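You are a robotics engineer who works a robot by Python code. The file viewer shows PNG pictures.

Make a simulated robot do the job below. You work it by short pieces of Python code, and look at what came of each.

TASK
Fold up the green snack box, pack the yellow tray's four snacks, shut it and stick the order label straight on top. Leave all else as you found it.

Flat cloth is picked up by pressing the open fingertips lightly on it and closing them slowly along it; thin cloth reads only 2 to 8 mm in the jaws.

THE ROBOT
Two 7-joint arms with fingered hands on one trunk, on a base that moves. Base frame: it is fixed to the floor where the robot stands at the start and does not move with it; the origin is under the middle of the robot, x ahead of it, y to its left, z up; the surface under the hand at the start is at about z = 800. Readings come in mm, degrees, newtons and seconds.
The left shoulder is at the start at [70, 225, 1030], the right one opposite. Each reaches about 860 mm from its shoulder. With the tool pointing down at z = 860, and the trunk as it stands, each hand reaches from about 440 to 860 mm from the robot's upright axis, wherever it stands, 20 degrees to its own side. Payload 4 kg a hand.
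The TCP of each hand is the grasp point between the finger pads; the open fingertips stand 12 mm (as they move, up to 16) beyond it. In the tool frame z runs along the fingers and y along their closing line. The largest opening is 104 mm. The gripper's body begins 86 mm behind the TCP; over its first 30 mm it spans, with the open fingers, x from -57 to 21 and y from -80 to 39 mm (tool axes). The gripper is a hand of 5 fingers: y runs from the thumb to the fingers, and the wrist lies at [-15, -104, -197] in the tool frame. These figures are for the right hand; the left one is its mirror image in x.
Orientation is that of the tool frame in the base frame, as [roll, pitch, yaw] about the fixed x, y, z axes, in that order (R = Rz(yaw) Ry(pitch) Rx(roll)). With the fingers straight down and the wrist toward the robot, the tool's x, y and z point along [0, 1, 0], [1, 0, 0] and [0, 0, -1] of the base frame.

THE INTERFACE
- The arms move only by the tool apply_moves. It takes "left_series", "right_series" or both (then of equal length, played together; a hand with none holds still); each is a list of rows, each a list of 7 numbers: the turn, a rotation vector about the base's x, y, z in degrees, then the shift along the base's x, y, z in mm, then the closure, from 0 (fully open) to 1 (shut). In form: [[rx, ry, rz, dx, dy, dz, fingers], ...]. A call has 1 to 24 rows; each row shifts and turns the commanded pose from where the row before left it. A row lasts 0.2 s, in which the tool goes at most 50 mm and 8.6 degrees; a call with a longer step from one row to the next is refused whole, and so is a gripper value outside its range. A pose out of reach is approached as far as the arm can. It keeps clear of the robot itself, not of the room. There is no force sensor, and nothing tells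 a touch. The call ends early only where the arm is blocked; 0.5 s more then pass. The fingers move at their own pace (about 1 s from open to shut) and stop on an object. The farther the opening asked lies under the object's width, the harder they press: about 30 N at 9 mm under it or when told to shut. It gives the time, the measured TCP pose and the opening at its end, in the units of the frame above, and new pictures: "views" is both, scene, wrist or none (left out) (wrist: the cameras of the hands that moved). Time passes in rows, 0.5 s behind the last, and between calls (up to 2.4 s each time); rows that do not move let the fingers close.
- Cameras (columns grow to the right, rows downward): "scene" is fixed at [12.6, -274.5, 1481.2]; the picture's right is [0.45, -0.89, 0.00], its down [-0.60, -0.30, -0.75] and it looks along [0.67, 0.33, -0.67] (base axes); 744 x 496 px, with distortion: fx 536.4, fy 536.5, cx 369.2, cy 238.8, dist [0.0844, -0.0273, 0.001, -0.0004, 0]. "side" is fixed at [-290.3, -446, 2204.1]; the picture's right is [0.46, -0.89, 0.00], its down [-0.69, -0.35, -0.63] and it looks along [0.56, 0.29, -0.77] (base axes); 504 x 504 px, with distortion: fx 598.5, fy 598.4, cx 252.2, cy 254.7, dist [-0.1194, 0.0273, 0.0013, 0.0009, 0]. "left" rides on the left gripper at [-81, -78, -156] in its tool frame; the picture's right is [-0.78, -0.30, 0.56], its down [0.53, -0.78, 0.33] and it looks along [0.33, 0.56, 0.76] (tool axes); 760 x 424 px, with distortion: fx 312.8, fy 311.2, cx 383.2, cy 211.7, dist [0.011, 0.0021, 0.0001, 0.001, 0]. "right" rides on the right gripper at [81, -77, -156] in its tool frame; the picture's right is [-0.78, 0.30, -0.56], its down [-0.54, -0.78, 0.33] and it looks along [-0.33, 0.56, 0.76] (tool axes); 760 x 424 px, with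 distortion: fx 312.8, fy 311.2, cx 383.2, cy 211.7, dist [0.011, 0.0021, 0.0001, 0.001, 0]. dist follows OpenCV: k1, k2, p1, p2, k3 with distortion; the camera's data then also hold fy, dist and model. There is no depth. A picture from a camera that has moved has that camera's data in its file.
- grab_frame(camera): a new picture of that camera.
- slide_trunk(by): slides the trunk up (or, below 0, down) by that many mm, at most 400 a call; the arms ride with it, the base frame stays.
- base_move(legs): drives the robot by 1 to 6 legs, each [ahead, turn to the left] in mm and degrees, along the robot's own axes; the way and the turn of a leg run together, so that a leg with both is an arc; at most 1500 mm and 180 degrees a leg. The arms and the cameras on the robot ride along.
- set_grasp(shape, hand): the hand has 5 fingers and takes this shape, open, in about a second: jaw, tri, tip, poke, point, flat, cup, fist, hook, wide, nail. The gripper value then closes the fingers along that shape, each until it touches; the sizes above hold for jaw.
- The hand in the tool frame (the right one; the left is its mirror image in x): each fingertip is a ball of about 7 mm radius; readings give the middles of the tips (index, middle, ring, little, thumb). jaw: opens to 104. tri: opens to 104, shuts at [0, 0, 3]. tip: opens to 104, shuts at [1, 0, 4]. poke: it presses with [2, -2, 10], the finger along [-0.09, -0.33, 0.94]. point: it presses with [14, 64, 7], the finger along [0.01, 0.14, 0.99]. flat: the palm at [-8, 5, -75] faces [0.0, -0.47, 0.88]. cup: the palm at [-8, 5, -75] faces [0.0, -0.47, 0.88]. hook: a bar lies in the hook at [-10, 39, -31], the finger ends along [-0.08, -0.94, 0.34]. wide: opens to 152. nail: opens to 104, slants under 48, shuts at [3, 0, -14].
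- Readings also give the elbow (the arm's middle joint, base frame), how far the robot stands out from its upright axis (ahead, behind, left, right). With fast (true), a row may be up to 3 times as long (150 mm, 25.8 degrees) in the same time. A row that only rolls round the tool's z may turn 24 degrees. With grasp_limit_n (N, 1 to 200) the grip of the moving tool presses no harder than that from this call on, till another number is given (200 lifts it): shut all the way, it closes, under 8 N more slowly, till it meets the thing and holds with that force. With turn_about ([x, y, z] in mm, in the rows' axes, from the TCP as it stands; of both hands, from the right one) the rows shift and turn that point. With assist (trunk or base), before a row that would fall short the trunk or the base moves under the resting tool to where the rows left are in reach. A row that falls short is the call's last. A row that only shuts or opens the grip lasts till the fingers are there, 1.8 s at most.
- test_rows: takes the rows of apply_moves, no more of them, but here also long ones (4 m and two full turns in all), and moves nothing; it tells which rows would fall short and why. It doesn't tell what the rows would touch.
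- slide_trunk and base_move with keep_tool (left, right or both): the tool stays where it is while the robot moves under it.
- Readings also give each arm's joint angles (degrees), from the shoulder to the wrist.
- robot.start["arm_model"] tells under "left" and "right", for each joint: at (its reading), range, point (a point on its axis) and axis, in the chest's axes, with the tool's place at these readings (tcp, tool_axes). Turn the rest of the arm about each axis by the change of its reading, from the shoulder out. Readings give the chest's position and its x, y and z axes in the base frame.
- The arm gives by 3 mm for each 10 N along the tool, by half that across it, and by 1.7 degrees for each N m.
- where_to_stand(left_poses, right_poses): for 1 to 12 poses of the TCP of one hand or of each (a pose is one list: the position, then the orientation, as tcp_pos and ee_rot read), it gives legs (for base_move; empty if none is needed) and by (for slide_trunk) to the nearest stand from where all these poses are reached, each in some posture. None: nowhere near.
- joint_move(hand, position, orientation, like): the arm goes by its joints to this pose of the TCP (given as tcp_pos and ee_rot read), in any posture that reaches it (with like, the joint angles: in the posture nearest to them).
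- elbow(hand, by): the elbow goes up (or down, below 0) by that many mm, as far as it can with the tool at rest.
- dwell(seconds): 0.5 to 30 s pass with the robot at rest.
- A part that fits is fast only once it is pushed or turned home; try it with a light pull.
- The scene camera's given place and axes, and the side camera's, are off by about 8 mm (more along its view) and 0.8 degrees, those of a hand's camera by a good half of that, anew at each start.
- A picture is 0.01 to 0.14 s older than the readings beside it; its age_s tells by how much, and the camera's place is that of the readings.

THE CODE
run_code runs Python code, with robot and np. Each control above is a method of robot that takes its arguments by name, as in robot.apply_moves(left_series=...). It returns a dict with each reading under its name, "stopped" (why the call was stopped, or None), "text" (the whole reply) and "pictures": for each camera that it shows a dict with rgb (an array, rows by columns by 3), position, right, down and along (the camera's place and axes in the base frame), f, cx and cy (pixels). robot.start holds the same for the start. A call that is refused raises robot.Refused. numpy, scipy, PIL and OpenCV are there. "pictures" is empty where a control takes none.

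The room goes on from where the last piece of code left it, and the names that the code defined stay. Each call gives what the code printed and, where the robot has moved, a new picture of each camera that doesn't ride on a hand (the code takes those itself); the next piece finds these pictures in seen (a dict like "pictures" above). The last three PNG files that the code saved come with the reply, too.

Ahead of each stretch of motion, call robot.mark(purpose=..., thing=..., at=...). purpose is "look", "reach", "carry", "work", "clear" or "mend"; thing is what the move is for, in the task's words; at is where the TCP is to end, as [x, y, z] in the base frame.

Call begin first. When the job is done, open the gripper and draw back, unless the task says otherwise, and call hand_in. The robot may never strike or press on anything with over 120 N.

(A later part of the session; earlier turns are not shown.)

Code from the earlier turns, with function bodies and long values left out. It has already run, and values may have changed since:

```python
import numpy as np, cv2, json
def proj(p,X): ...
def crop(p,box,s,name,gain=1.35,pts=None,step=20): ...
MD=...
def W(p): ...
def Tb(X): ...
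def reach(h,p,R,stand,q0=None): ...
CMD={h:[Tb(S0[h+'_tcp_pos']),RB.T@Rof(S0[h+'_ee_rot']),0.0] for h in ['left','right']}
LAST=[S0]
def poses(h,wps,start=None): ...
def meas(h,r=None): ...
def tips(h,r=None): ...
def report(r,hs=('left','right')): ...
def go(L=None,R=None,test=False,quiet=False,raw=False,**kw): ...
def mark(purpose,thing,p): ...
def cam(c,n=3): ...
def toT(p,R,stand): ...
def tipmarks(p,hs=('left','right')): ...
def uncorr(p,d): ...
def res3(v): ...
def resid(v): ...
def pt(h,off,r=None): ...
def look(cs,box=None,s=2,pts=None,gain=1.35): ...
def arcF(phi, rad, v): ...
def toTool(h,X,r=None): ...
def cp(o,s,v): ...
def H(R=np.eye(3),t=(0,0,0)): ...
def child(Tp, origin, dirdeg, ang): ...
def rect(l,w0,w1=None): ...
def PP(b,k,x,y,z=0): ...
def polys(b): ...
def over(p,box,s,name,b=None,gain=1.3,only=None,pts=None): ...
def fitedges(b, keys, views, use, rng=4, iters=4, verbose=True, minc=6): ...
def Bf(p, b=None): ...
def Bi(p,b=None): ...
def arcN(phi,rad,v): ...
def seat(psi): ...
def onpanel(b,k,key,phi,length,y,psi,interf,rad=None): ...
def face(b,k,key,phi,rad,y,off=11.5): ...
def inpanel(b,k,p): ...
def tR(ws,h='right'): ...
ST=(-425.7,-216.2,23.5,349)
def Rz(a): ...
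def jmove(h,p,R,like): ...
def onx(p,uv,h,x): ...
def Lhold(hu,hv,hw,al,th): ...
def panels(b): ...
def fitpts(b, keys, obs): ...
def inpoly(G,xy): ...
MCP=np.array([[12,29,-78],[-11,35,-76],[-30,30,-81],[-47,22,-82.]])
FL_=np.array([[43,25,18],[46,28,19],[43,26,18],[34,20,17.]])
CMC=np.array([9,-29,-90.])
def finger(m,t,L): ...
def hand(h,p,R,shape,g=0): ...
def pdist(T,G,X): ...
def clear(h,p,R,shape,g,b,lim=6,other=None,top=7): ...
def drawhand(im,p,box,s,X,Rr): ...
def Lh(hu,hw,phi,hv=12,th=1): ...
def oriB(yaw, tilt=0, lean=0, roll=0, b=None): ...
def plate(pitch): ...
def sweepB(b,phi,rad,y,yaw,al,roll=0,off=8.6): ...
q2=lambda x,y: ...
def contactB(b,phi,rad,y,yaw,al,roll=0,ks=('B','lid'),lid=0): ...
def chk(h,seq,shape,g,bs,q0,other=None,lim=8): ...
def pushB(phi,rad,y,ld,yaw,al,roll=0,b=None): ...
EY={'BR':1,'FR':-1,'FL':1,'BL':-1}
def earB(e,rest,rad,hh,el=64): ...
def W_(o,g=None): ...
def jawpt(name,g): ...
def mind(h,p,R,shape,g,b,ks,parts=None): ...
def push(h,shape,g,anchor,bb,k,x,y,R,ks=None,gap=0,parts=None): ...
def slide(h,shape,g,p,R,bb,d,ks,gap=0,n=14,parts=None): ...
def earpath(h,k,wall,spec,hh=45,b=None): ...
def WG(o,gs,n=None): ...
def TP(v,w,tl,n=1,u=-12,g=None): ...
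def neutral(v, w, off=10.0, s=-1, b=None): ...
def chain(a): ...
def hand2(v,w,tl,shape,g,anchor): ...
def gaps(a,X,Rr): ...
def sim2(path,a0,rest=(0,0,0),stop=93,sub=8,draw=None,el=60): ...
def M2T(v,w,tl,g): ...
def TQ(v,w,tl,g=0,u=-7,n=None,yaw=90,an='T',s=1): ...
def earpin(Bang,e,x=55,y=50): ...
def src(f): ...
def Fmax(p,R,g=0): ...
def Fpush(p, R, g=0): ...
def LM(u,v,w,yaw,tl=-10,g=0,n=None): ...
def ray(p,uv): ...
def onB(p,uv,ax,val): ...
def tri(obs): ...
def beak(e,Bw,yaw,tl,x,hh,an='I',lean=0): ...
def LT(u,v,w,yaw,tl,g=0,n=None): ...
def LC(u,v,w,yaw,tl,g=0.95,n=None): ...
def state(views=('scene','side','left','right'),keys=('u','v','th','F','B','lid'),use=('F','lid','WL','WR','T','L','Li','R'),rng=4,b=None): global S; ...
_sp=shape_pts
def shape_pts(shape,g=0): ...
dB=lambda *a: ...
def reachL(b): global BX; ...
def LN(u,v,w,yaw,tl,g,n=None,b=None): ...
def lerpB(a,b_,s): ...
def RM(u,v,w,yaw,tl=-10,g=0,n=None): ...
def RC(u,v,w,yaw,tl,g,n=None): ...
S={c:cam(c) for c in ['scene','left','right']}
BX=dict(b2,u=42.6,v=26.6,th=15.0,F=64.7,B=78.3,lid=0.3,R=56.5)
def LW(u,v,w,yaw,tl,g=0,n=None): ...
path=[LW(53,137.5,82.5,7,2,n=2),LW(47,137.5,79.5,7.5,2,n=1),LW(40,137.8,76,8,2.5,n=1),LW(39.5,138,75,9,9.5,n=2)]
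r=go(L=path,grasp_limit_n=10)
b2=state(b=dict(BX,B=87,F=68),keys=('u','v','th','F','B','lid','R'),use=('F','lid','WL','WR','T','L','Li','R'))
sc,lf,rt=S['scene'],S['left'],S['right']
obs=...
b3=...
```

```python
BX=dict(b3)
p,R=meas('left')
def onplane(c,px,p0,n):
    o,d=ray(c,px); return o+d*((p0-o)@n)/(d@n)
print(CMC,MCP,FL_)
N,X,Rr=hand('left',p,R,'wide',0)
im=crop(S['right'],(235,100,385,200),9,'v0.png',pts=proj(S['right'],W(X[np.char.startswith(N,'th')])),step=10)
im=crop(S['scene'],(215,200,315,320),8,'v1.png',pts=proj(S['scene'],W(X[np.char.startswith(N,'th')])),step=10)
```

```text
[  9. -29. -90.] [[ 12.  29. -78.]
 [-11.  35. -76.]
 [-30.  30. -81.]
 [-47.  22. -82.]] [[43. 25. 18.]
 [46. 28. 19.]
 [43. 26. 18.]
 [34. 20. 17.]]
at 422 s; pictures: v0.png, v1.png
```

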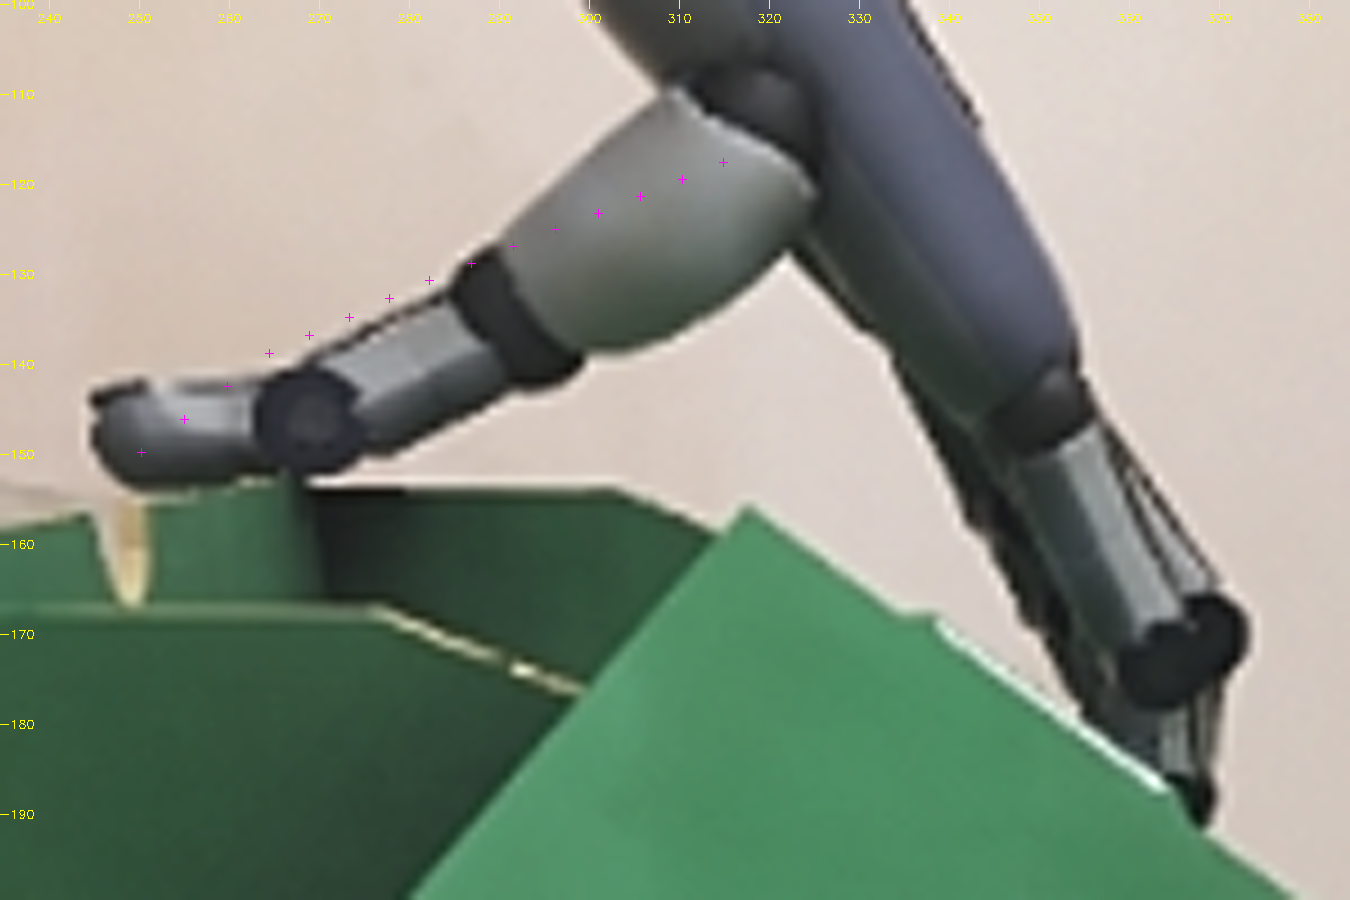

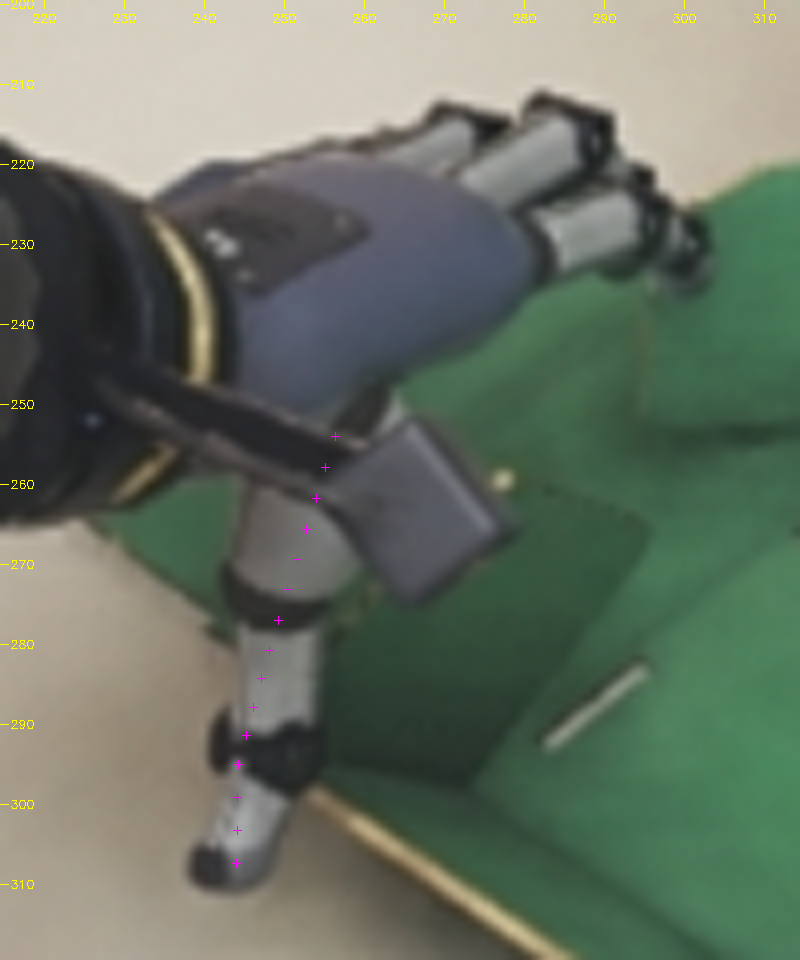

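```python
rt,sc=S['right'],S['scene']
def tri2(obs):
    A=np.zeros((3,3)); bb=np.zeros(3)
    for c,uv in obs:
        o,d=ray(c,uv); d=d/np.linalg.norm(d); M=np.eye(3)-np.outer(d,d); A+=M; bb+=M@o
    return np.linalg.solve(A,bb)
J=[tri2([(rt,a),(sc,b_)]) for a,b_ in [((250.3,148.3),(243.5,307)),((269,146.2),(247.5,293.5)),((292,135),(249.5,273.5))]]
for j in J: print((R.T@(j-p)).round(1),Bi(j).round(1))
print((R.T@(onplane(rt,(317,113),p+R@[-9,0,0],R[:,0])-p)).round(1))
```

```text
[  0.2 -83.5 -15.8] [-146.4   99.3   53.6]
[  1.3 -64.8 -28.2] [-130.6  104.1   68.8]
[  3.1 -44.7 -54.9] [-115.8  109.4   98.4]
[ -9.  -29.2 -96.5]
at 422 s; pictures: none, as the robot has not moved
```

```python
def shape_pts(shape,g=0):
    if shape!='wide': return _sp(shape,g)
    if g>=0.316: return _sp('jaw',(g-0.316)/0.684)
    s=g/0.316; T=np.array([[5.4,82.1,-13.3],[-11.2,83.6,-12.9],[-27.7,82.8,-17.4],[-45.8,77.8,-39.5]])*(1-s)+s*np.array([[6,59,3],[-11,59,4],[-28,60,0],[-43,57,-19.]])
    th_=np.array([CMC,(-2,-45,-54),(-1,-65,-28),(0,-83.6,-15.6)])*(1-s)+s*np.array([CMC,(3,-48,-48),(0,-57,-22),(0,-59,2)])
    caps=[]
    for i,nm in enumerate(['index','middle','ring','little']):
        P_=finger(MCP[i],T[i],FL_[i]); caps+=[(nm,P_[0],P_[1],10,9.5),(nm,P_[1],P_[2],9.5,8),(nm+'tip',P_[2],P_[3],8,7.2)]
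        caps.append(('palm',np.array([-15+(MCP[i][0]+17)*0.55,-45,-120.]),MCP[i],20,12))
    caps+=[('thenar',th_[0],th_[1],17,14),('thumb',th_[1],th_[2],11,9.5),('thumbtip',th_[2],th_[3],9,7.6),('camera',np.array([84,-82,-163.]),np.array([86,-86,-168.]),23,23)]
    N=[];C=[];Rr=[]
    for nm,a,b_,r0,r1 in caps:
        for s in np.linspace(0,1,max(2,int(np.linalg.norm(b_-a)/6)+1)): N.append(nm); C.append(a+(b_-a)*s); Rr.append(r0+(r1-r0)*s)
    return np.array(N),np.array(C),np.array(Rr)
WM=np.array([11.2,83.6,-12.9]); WT=np.array([0.2,-83.7,-15.5])
def earpt(k,x,b):
    h=75.5-3*x/48.5 if x<=48.5 else 72.5-(x-48.5)*12.5/24.5
    return Bi((panels(b)[0][k]@[x,EY[k]*h,0,1])[:3])
for Fv in (51,58,65,75,85,90): print(Fv,[earpt('FL',x,dict(BX,F=Fv)).round(1).tolist() for x in (48.5,56,62)])
print('cmd finger',Bi(CMD['left'][0]+CMD['left'][1]@WM).round(1))
path=[LW(10,147,95,13,9.5,n=1),LW(-12,135,107,11,8,n=1),LW(-42,118,108,9,7,n=1),LW(-64,107,104,8,7,n=1)]
for (p,R,g) in poses('left',path):
    q,ep,er,_=reach('left',p,R,ST,np.array(LAST[0]['left_joint angles'],float))
    print(Bi(p).round(1),'thumb',Bi(p+R@WT).round(1),q.round(0),round(ep,1),clear('left',p,R,'wide',g,dict(BX,F=58),lim=12))
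go(L=path,test=True)
```

```text
51 [[-85.3, 107.8, 88.5], [-77.1, 106.7, 90.2], [-70.6, 105.9, 91.6]]
58 [[-74.7, 107.8, 88.9], [-66.4, 106.7, 89.6], [-59.7, 105.9, 90.1]]
65 [[-64.1, 107.8, 88.0], [-55.8, 106.7, 87.6], [-49.1, 105.9, 87.4]]
75 [[-49.4, 107.8, 84.4], [-41.2, 106.7, 82.6], [-34.7, 105.9, 81.2]]
85 [[-35.5, 107.8, 78.4], [-27.7, 106.7, 75.2], [-21.6, 105.9, 72.7]]
90 [[-29.0, 107.8, 74.5], [-21.5, 106.7, 70.6], [-15.6, 105.9, 67.6]]
cmd finger [ 14.  149.3  76.7]
[-65.7 118.   68.5] thumb [-148.7   99.1   70. ] [ 49.  47. -66. 127.  21. -84.  70.] 0.0 
[-89.4 108.6  82.6] thumb [-172.9   92.5   86.3] [ 50.  48. -65. 132.  24. -87.  70.] 0.0 
[-120.7   94.2   85. ] thumb [-204.6   81.1   90.2] [ 49.  49. -65. 138.  24. -90.  71.] 0.1 indextip/FL:10
[-143.1   84.6   81. ] thumb [-227.2   73.    86.2] [ 47.  49. -67. 142.  22. -92.  73.] 0.0 middletip/FL:6
4 rows; every row is in reach
left fingertips at the last pose, as now bent (base frame): [[495.0, 125.0, 908.0], [498.0, 142.0, 907.0], [499.0, 158.0, 911.0], [493.0, 177.0, 931.0], [332.0, 145.0, 888.0]]
at 422 s; pictures: scene, side
```

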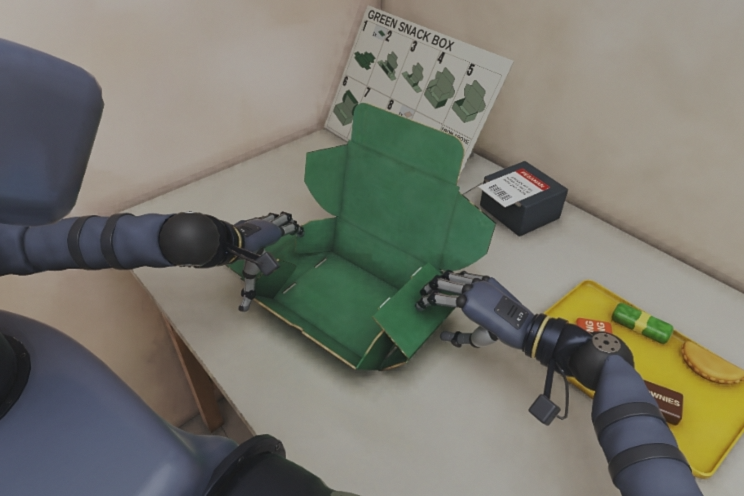

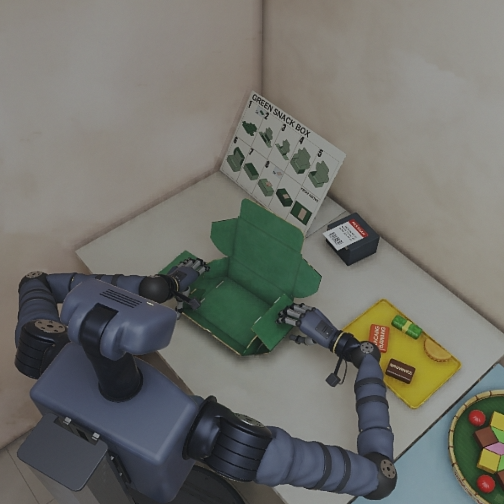

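```python
def mk(purpose,thing,h,path): robot.mark(purpose=purpose,thing=thing,at=[float(x) for x in W(poses(h,path)[-1][0]).round(0)])
path=[LW(12,149,94,13,7,n=1),LW(-12,136,106,11,4,n=1),LW(-42,118,107,9,1,n=1),LW(-60,107.5,103,8,0,n=1)]
mk('mend','green snack box: stand the front wall up again','left',path)
r=go(L=path)
print('tips box',Bi(tips('left')[1]).round(1),Bi(tips('left')[4]).round(1),'cmd',Bi(CMD['left'][0]+CMD['left'][1]@WM).round(1))
b2=state(b=dict(BX,F=57),keys=('u','v','th','F','B','lid','R','FL'),use=('F','lid','WL','WR','T','L','Li','R','FL'),rng=5)
over(S['scene'],(150,120,520,420),3,'v0.png',b2)
over(S['left'],(0,0,760,424),2,'v1.png',b2,gain=1.1)
over(S['right'],(0,0,760,424),2,'v2.png',b2,gain=1.1)
```

```text
t423.4 left tcp [-95.9  76.9  93. ] err [-1.7 -1.9  2.9] rot [-0.1 -0.1  0.2] w 151.5 q [52, 48, -64, 140, 34, -96, 71] elb [-367.  305.  212.] chest 1150.3
    tips [[-16.5, 98.4, 106.5], [-20.7, 113.9, 107.7], [-174.4, 50.0, 107.8]] tool [[-5.4, 82.1, -13.3], [10.7, 83.1, -14.6], [-0.1, -83.0, -14.9]]
tips box [-62.6 105.7 107.7] [-225.5   71.2  107.8] cmd [-60.  107.5 103. ]
{'u': 53.9, 'v': 21.7, 'th': 10.7, 'F': 61.0, 'B': 71.4, 'lid': 6.4, 'R': 52.0, 'FL': 99.1} n 995 med 0.55
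at 423 s; pictures: scene, side, v0.png, v1.png, v2.png
```

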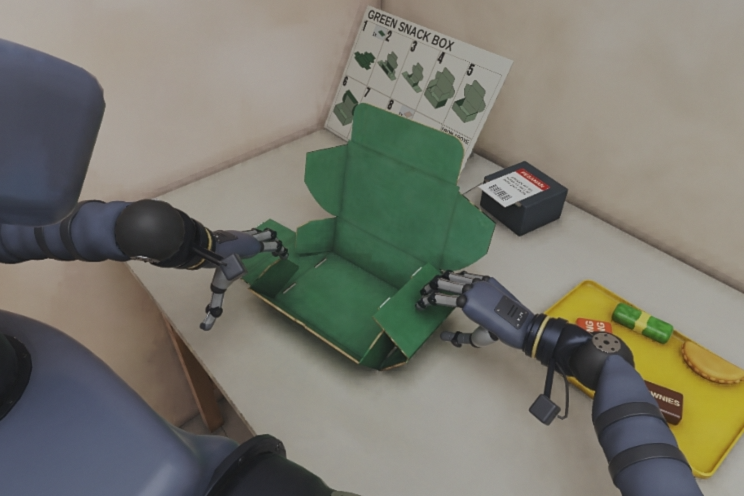

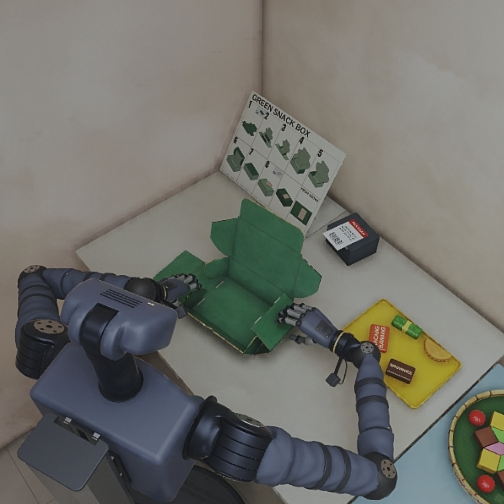

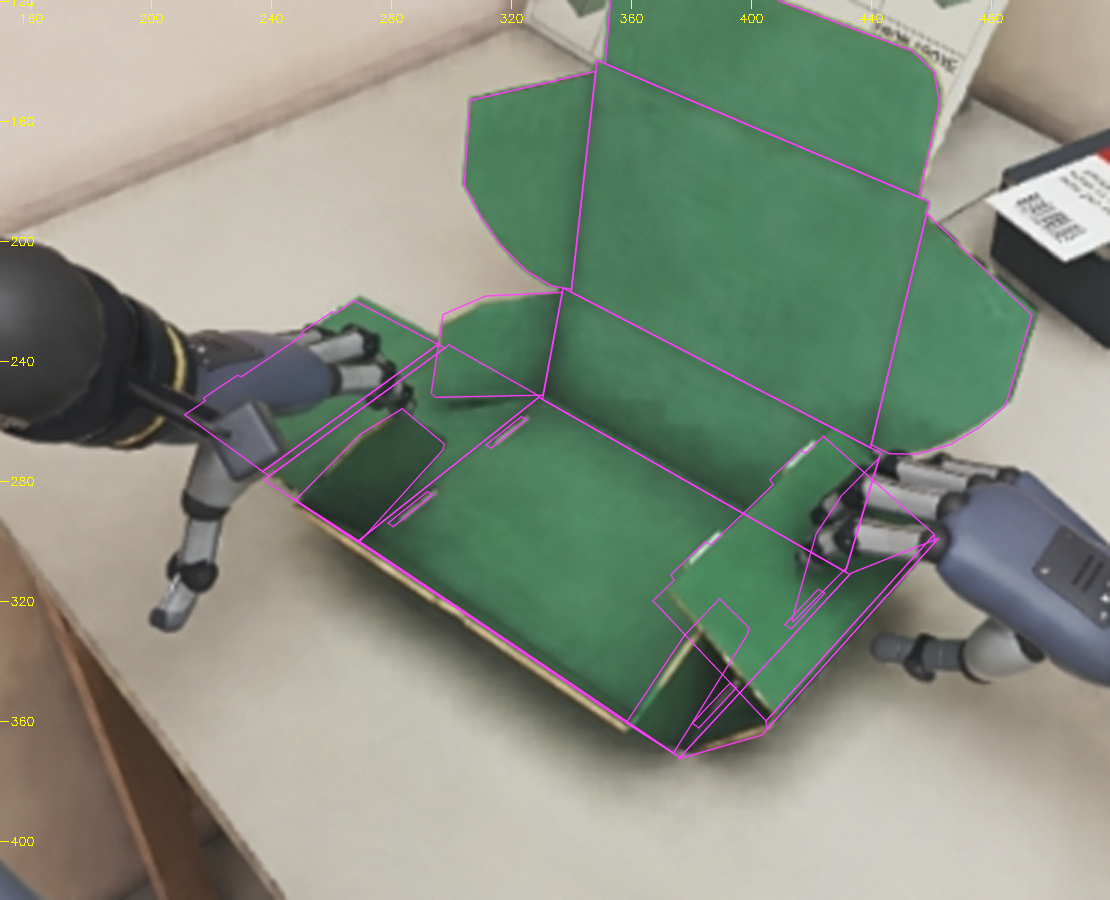

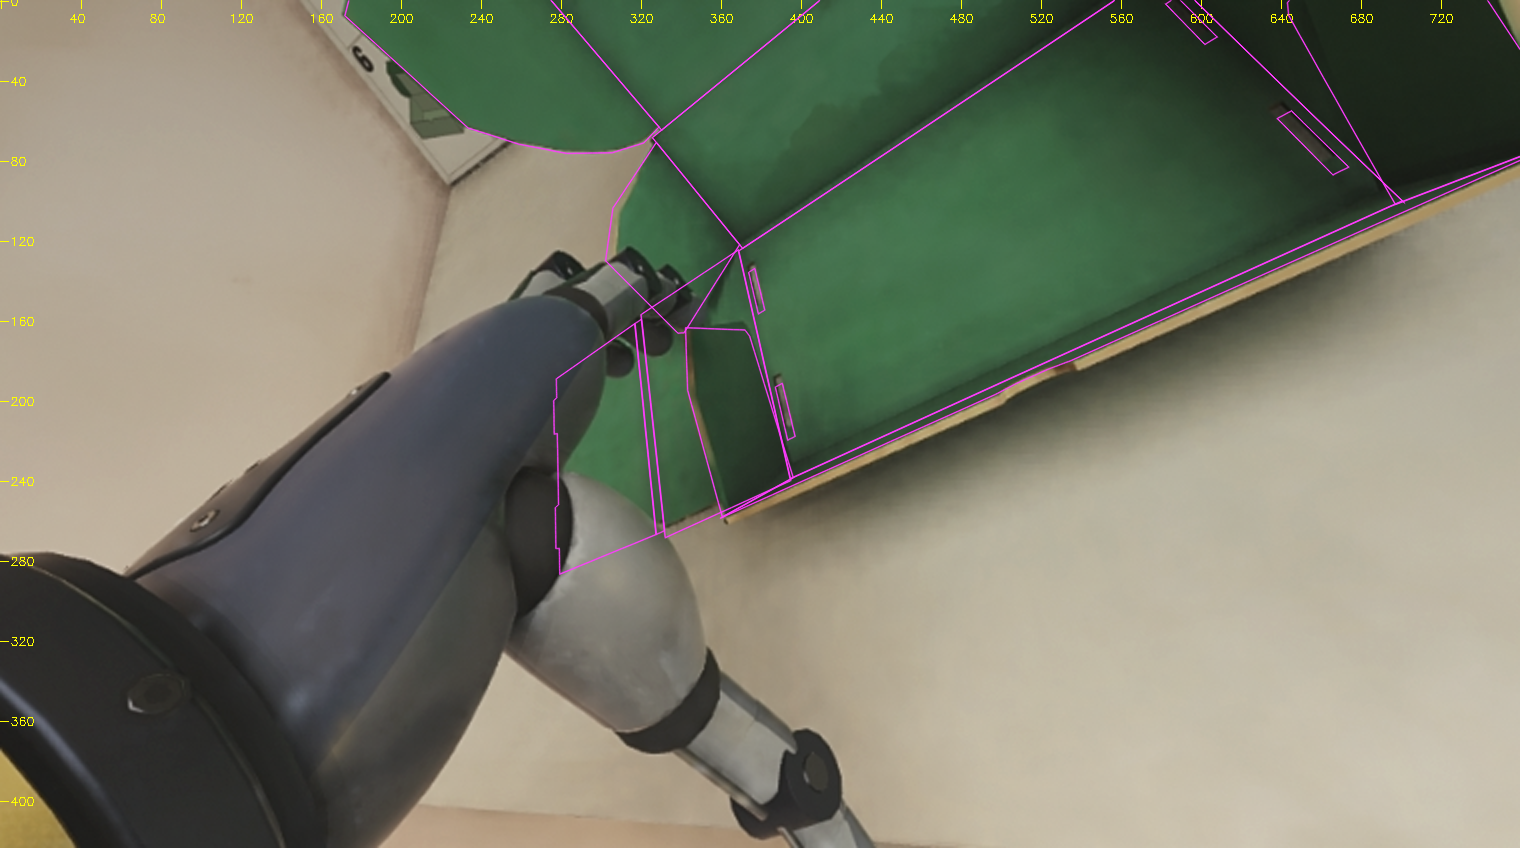

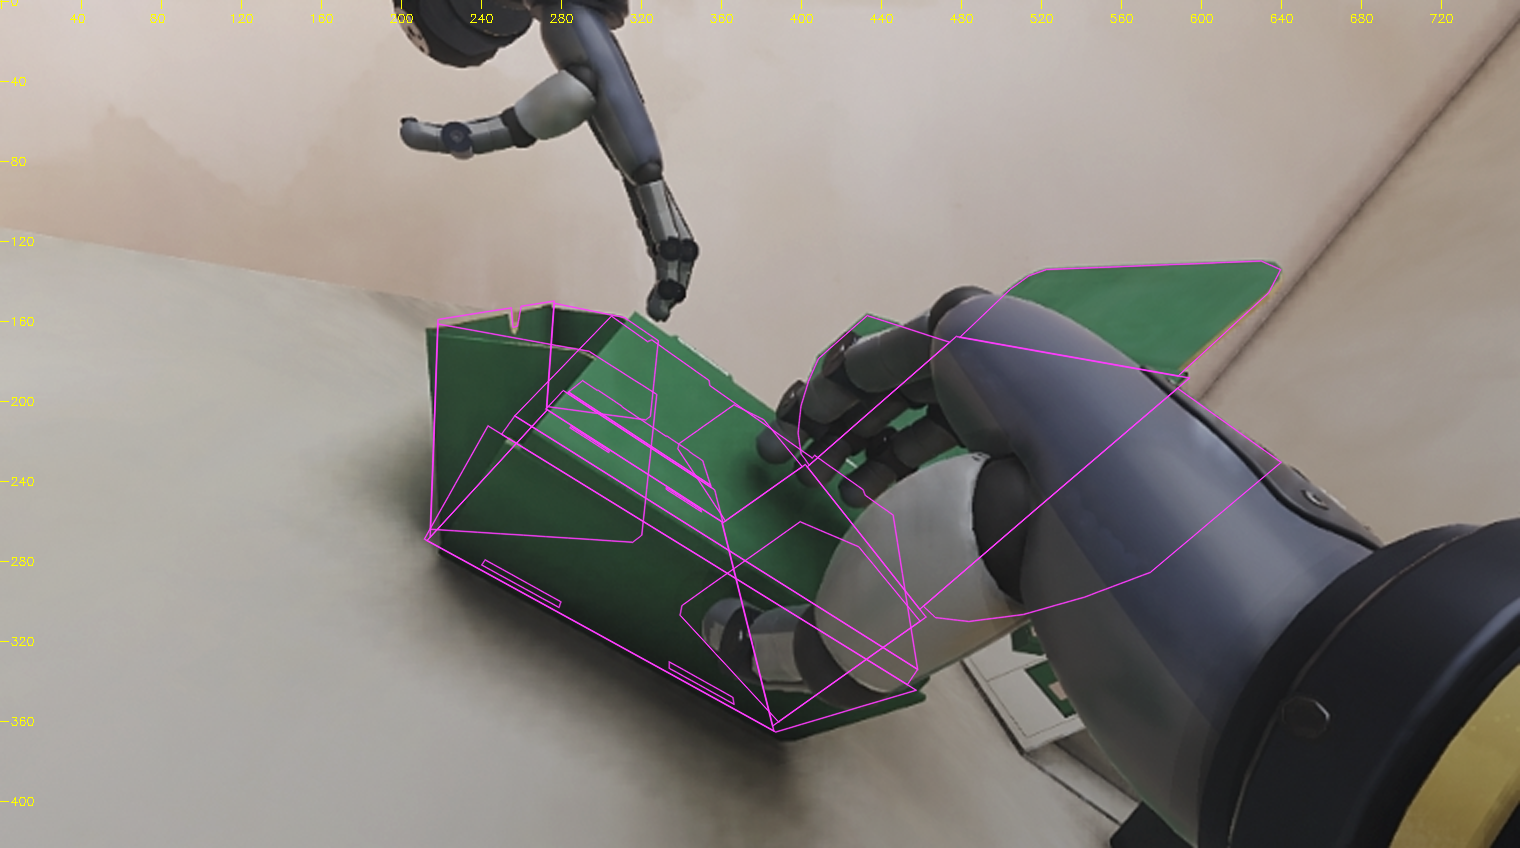

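```python
b2=fitedges(dict(BX,F=56),['F','FL'],list(S.values()),['F','FL'],rng=3)
Xt=tips('left')
over(S['left'],(290,130,420,280),7,'v0.png',b2,gain=1.3,only=['FL','F'],pts=Xt[:3])
over(S['scene'],(235,225,315,310),11,'v1.png',b2,gain=1.6,only=['FL','F'],pts=Xt[:3])
crop(S['scene'],(235,225,315,310),11,'v2.png',gain=1.8,step=10)
```

```text
{'F': 56.8, 'FL': 98.4} n 235 med 0.5
at 423 s; pictures: v0.png, v1.png, v2.png
```

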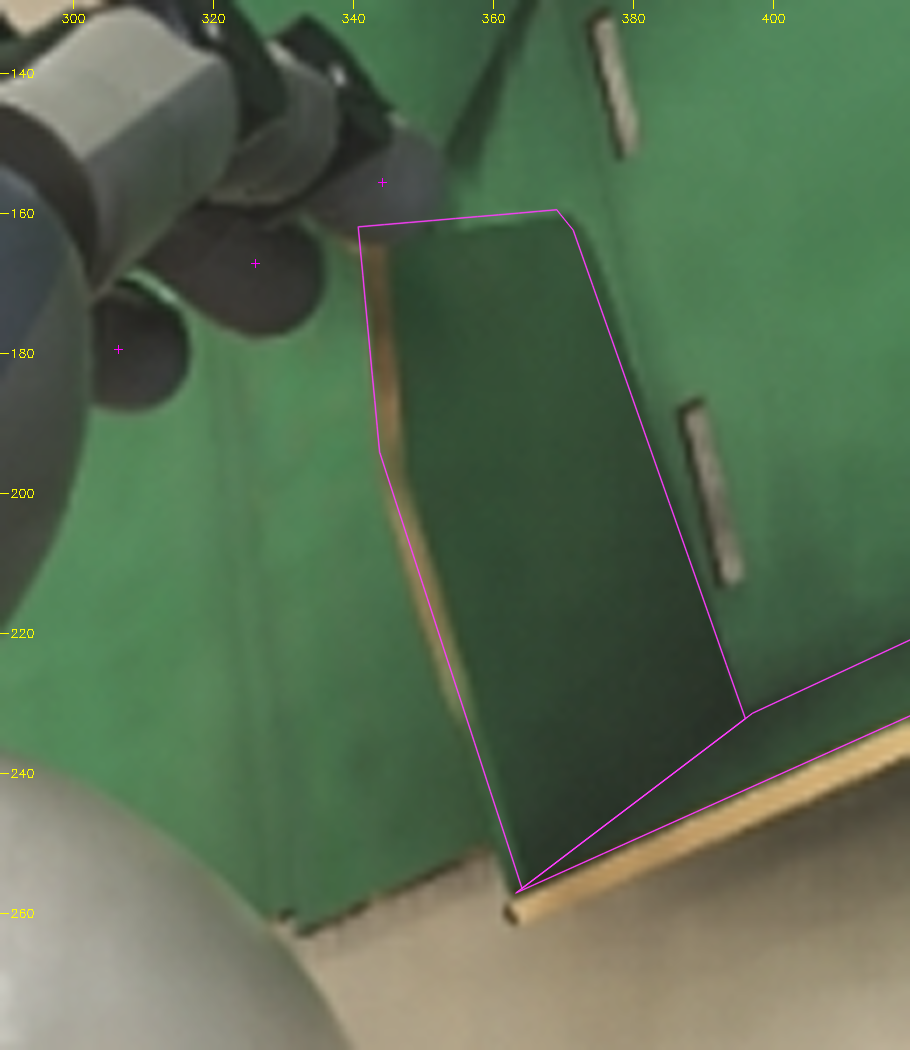

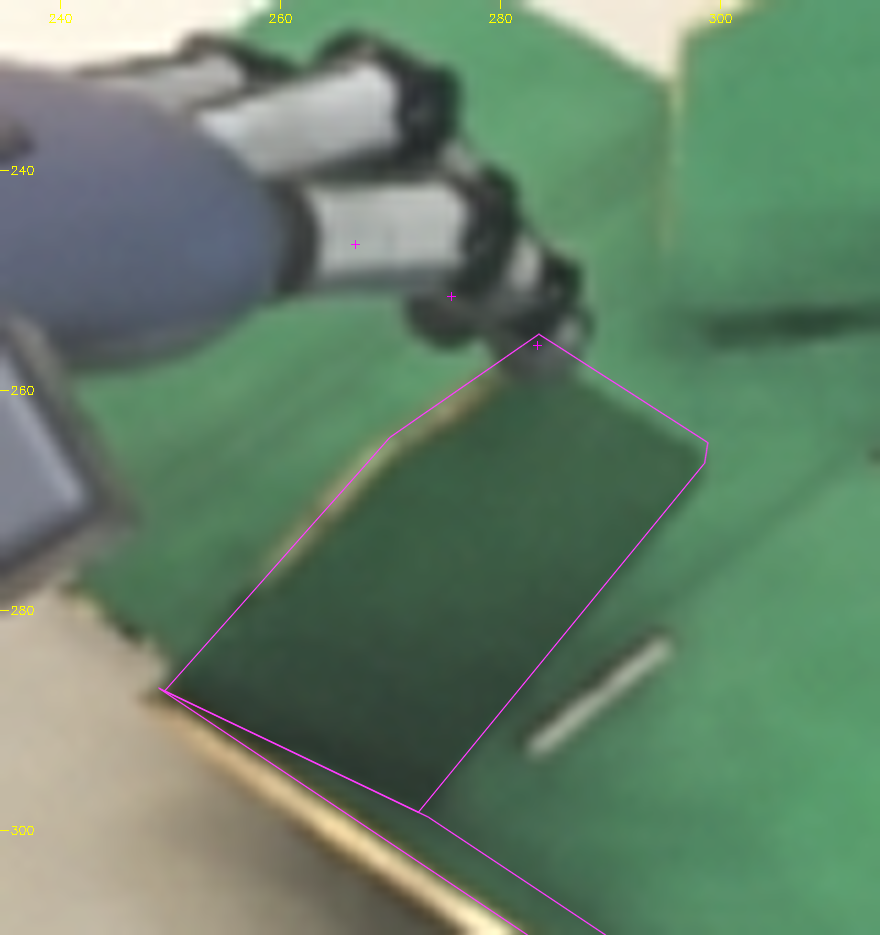

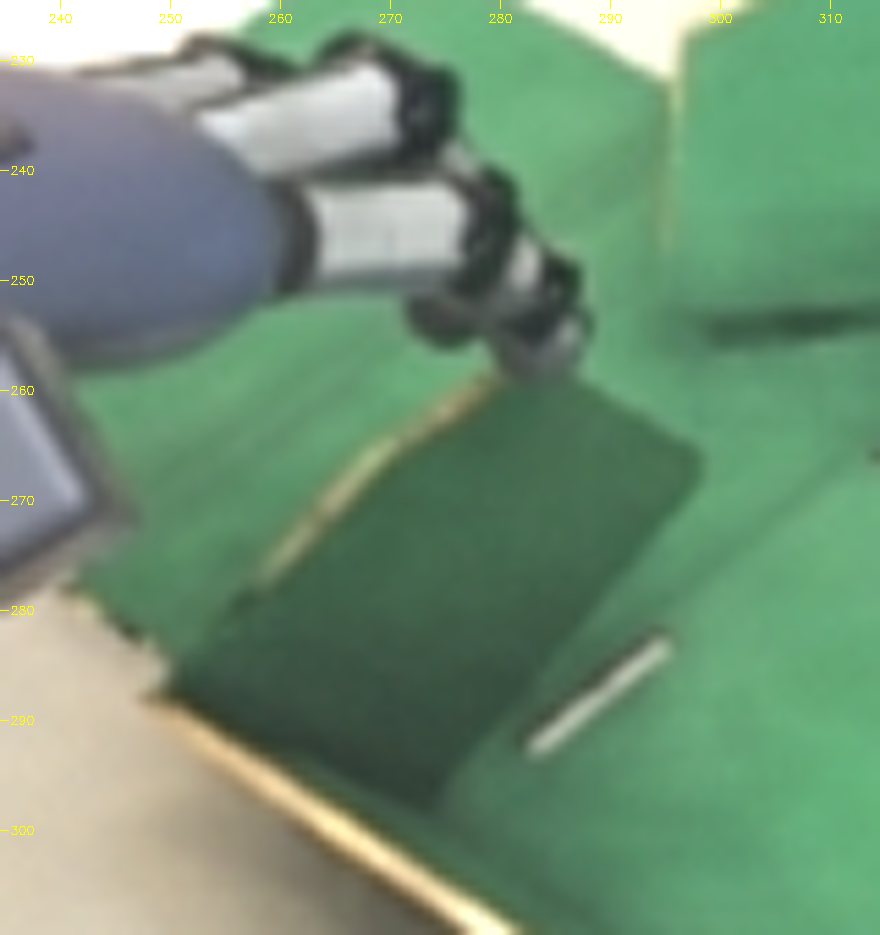

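```python
lf,sc=S['left'],S['scene']
c1=tri2([(lf,(345.5,195)),(sc,(270.3,265.2))]); print(Bi(c1).round(1),proj(lf,W(c1)),proj(sc,W(c1)))
for px in [(345.5,195),(343,166)]:
    for w_ in (88,89,90,91): 
        o,d=ray(lf,px); print(px,w_,Bi(o+d*(w_-o[2])/d[2]).round(1),end=' ')
    print()
for px in [(270.3,265.2),(279,259.3)]:
    for w_ in (88,89,90,91): 
        o,d=ray(sc,px); print(px,w_,Bi(o+d*(w_-o[2])/d[2]).round(1),end=' ')
    print()
for Fv in (56,62,68,74,80,86): print(Fv,[earpt('FL',x,dict(BX,F=Fv,FL=99)).round(1).tolist() for x in (48.5,56,62,73)])
```

```text
[-75.9 107.9  86. ] [345.59672924 195.03602689] [270.29115224 265.15360575]
(345.5, 195) 88 [-77.5 106.6  88. ] (345.5, 195) 89 [-78.3 105.8  89. ] (345.5, 195) 90 [-79.1 105.1  90. ] (345.5, 195) 91 [-80.  104.4  91. ] 
(343, 166) 88 [-50.8 104.8  88. ] (343, 166) 89 [-51.8 104.1  89. ] (343, 166) 90 [-52.8 103.4  90. ] (343, 166) 91 [-53.8 102.7  91. ] 
(270.3, 265.2) 88 [-77.2 106.1  88. ] (270.3, 265.2) 89 [-77.8 105.2  89. ] (270.3, 265.2) 90 [-78.5 104.4  90. ] (270.3, 265.2) 91 [-79.1 103.5  91. ] 
(279, 259.3) 88 [-58.9 105.1  88. ] (279, 259.3) 89 [-59.6 104.3  89. ] (279, 259.3) 90 [-60.2 103.4  90. ] (279, 259.3) 91 [-60.9 102.5  91. ] 
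56 [[-77.8, 106.9, 88.8], [-69.5, 105.7, 89.8], [-62.9, 104.8, 90.6], [-50.8, 103.1, 92.0]]
62 [[-68.7, 106.9, 88.5], [-60.4, 105.7, 88.6], [-53.7, 104.8, 88.6], [-41.5, 103.1, 88.8]]
68 [[-59.7, 106.9, 87.1], [-51.4, 105.7, 86.3], [-44.8, 104.8, 85.7], [-32.6, 103.1, 84.6]]
74 [[-50.9, 106.9, 84.8], [-42.8, 105.7, 83.2], [-36.2, 104.8, 81.9], [-24.2, 103.1, 79.5]]
80 [[-42.4, 106.9, 81.7], [-34.5, 105.7, 79.2], [-28.1, 104.8, 77.2], [-16.4, 103.1, 73.6]]
86 [[-34.3, 106.9, 77.6], [-26.6, 105.7, 74.3], [-20.5, 104.8, 71.7], [-9.3, 103.1, 66.8]]
at 423 s; pictures: none, as the robot has not moved
```

```python
BX=dict(BX,F=56,FL=99)
off=np.array([2.6,1.8,-4.7])
arc=[(-62.9,105,97.0,1.5),(-54.5,105.1,95.6,2.5),(-45.7,105.2,92.9,3),(-37.2,105.2,89.2,3),(-29,105.3,84.6,3),(-21.5,105.4,79.3,3),(-18.5,105.4,76.8,3)]
path=[LW(*(np.array(a[:3])+off-[0,0,a[3]]),8,0,n=(2 if i==0 else 1)) for i,a in enumerate(arc)]
path+=[LW(*(np.array(a)+off),8,t_,n=1) for a,t_ in [((-27,105.3,88),0),((-26,106,102),0),((8,121,105),1),((44,139,101),2)]]
for (p,R,g) in poses('left',path):
    q,ep,er,_=reach('left',p,R,ST,np.array(LAST[0]['left_joint angles'],float))
    print(Bi(p).round(1),'thumb',Bi(p+R@WT).round(1),q.round(0),round(ep,1),clear('left',p+dB(*-off),R,'wide',g,dict(BX,F=74),lim=9))
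mk('mend','green snack box: stand the front wall up again','left',path)
r=go(L=path)
print('tips box',Bi(tips('left')[1]).round(1),Bi(tips('left')[4]).round(1),'cmd',Bi(CMD['left'][0]+CMD['left'][1]@WM).round(1))
S={c:cam(c) for c in ('scene','side','left','right')}
b2=dict(BX,F=73)
over(S['scene'],(150,120,520,420),3,'v0.png',b2)
over(S['left'],(0,0,760,424),2,'v1.png',b2,gain=1.1)
over(S['right'],(0,0,760,424),2,'v2.png',b2,gain=1.1)
```

```text
[-141.4   84.4   84. ] thumb [-224.3   73.    99.5] [ 51.  48. -64. 138.  33. -94.  71.] 0.0 
[-141.5   84.1   77.9] thumb [-224.4   72.6   93.4] [ 50.  48. -65. 138.  32. -94.  71.] 0.0 middletip/FL:5
[-133.1   84.2   75.5] thumb [-216.    72.7   91. ] [ 50.  47. -65. 136.  32. -93.  70.] 0.0 middletip/FL:1
[-124.3   84.3   72.3] thumb [-207.2   72.8   87.8] [ 51.  47. -65. 134.  32. -92.  69.] 0.0 middletip/FL:-2
[-115.8   84.3   68.6] thumb [-198.7   72.8   84.1] [ 51.  46. -65. 133.  31. -91.  69.] 0.0 middletip/FL:-4 indextip/FL:9
[-107.6   84.4   64. ] thumb [-190.5   72.9   79.5] [ 51.  45. -66. 131.  31. -90.  68.] 0.0 middletip/FL:-6 indextip/FL:7
[-100.1   84.5   58.7] thumb [-183.    73.    74.2] [ 51.  45. -66. 129.  31. -89.  67.] 0.1 middletip/FL:-5 indextip/FL:6 middle/FL:8
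[-97.1  84.5  56.2] thumb [-180.    73.    71.7] [ 51.  44. -66. 128.  30. -88.  67.] 0.1 middletip/FL:-4 middle/FL:7 indextip/FL:7
[-105.6   84.4   70.4] thumb [-188.5   72.9   85.9] [ 52.  45. -65. 131.  32. -91.  68.] 0.0 middletip/FL:0 indextip/FL:9
[-104.6   85.1   84.4] thumb [-187.5   73.6   99.9] [ 53.  45. -64. 131.  34. -92.  67.] 0.0 
[-70.4 100.1  85.9] thumb [-153.6   88.6  100. ] [ 55.  44. -63. 125.  35. -88.  64.] 0.1 
[-34.1 118.1  80.5] thumb [-117.5  106.6   93.1] [ 55.  44. -63. 118.  35. -82.  59.] 0.0 
t426.3 left tcp [  4.7 131.1  80. ] err [-0.3 -0.4 -0.5] rot [0.1 0.3 0.1] w 151.3 q [55, 44, -62, 118, 35, -83, 60] elb [-339.  302.  212.] chest 1150.9
    tips [[83.7, 152.2, 95.9], [79.0, 167.2, 95.3], [-74.3, 104.1, 92.3]] tool [[-5.4, 82.1, -13.3], [10.4, 82.4, -12.7], [-0.1, -83.0, -14.9]]
tips box [ 45.2 139.7  95.3] [-117.   105.9   92.3] cmd [ 46.6 140.8  96.3]
at 426 s; pictures: scene, side, v0.png, v1.png, v2.png
```

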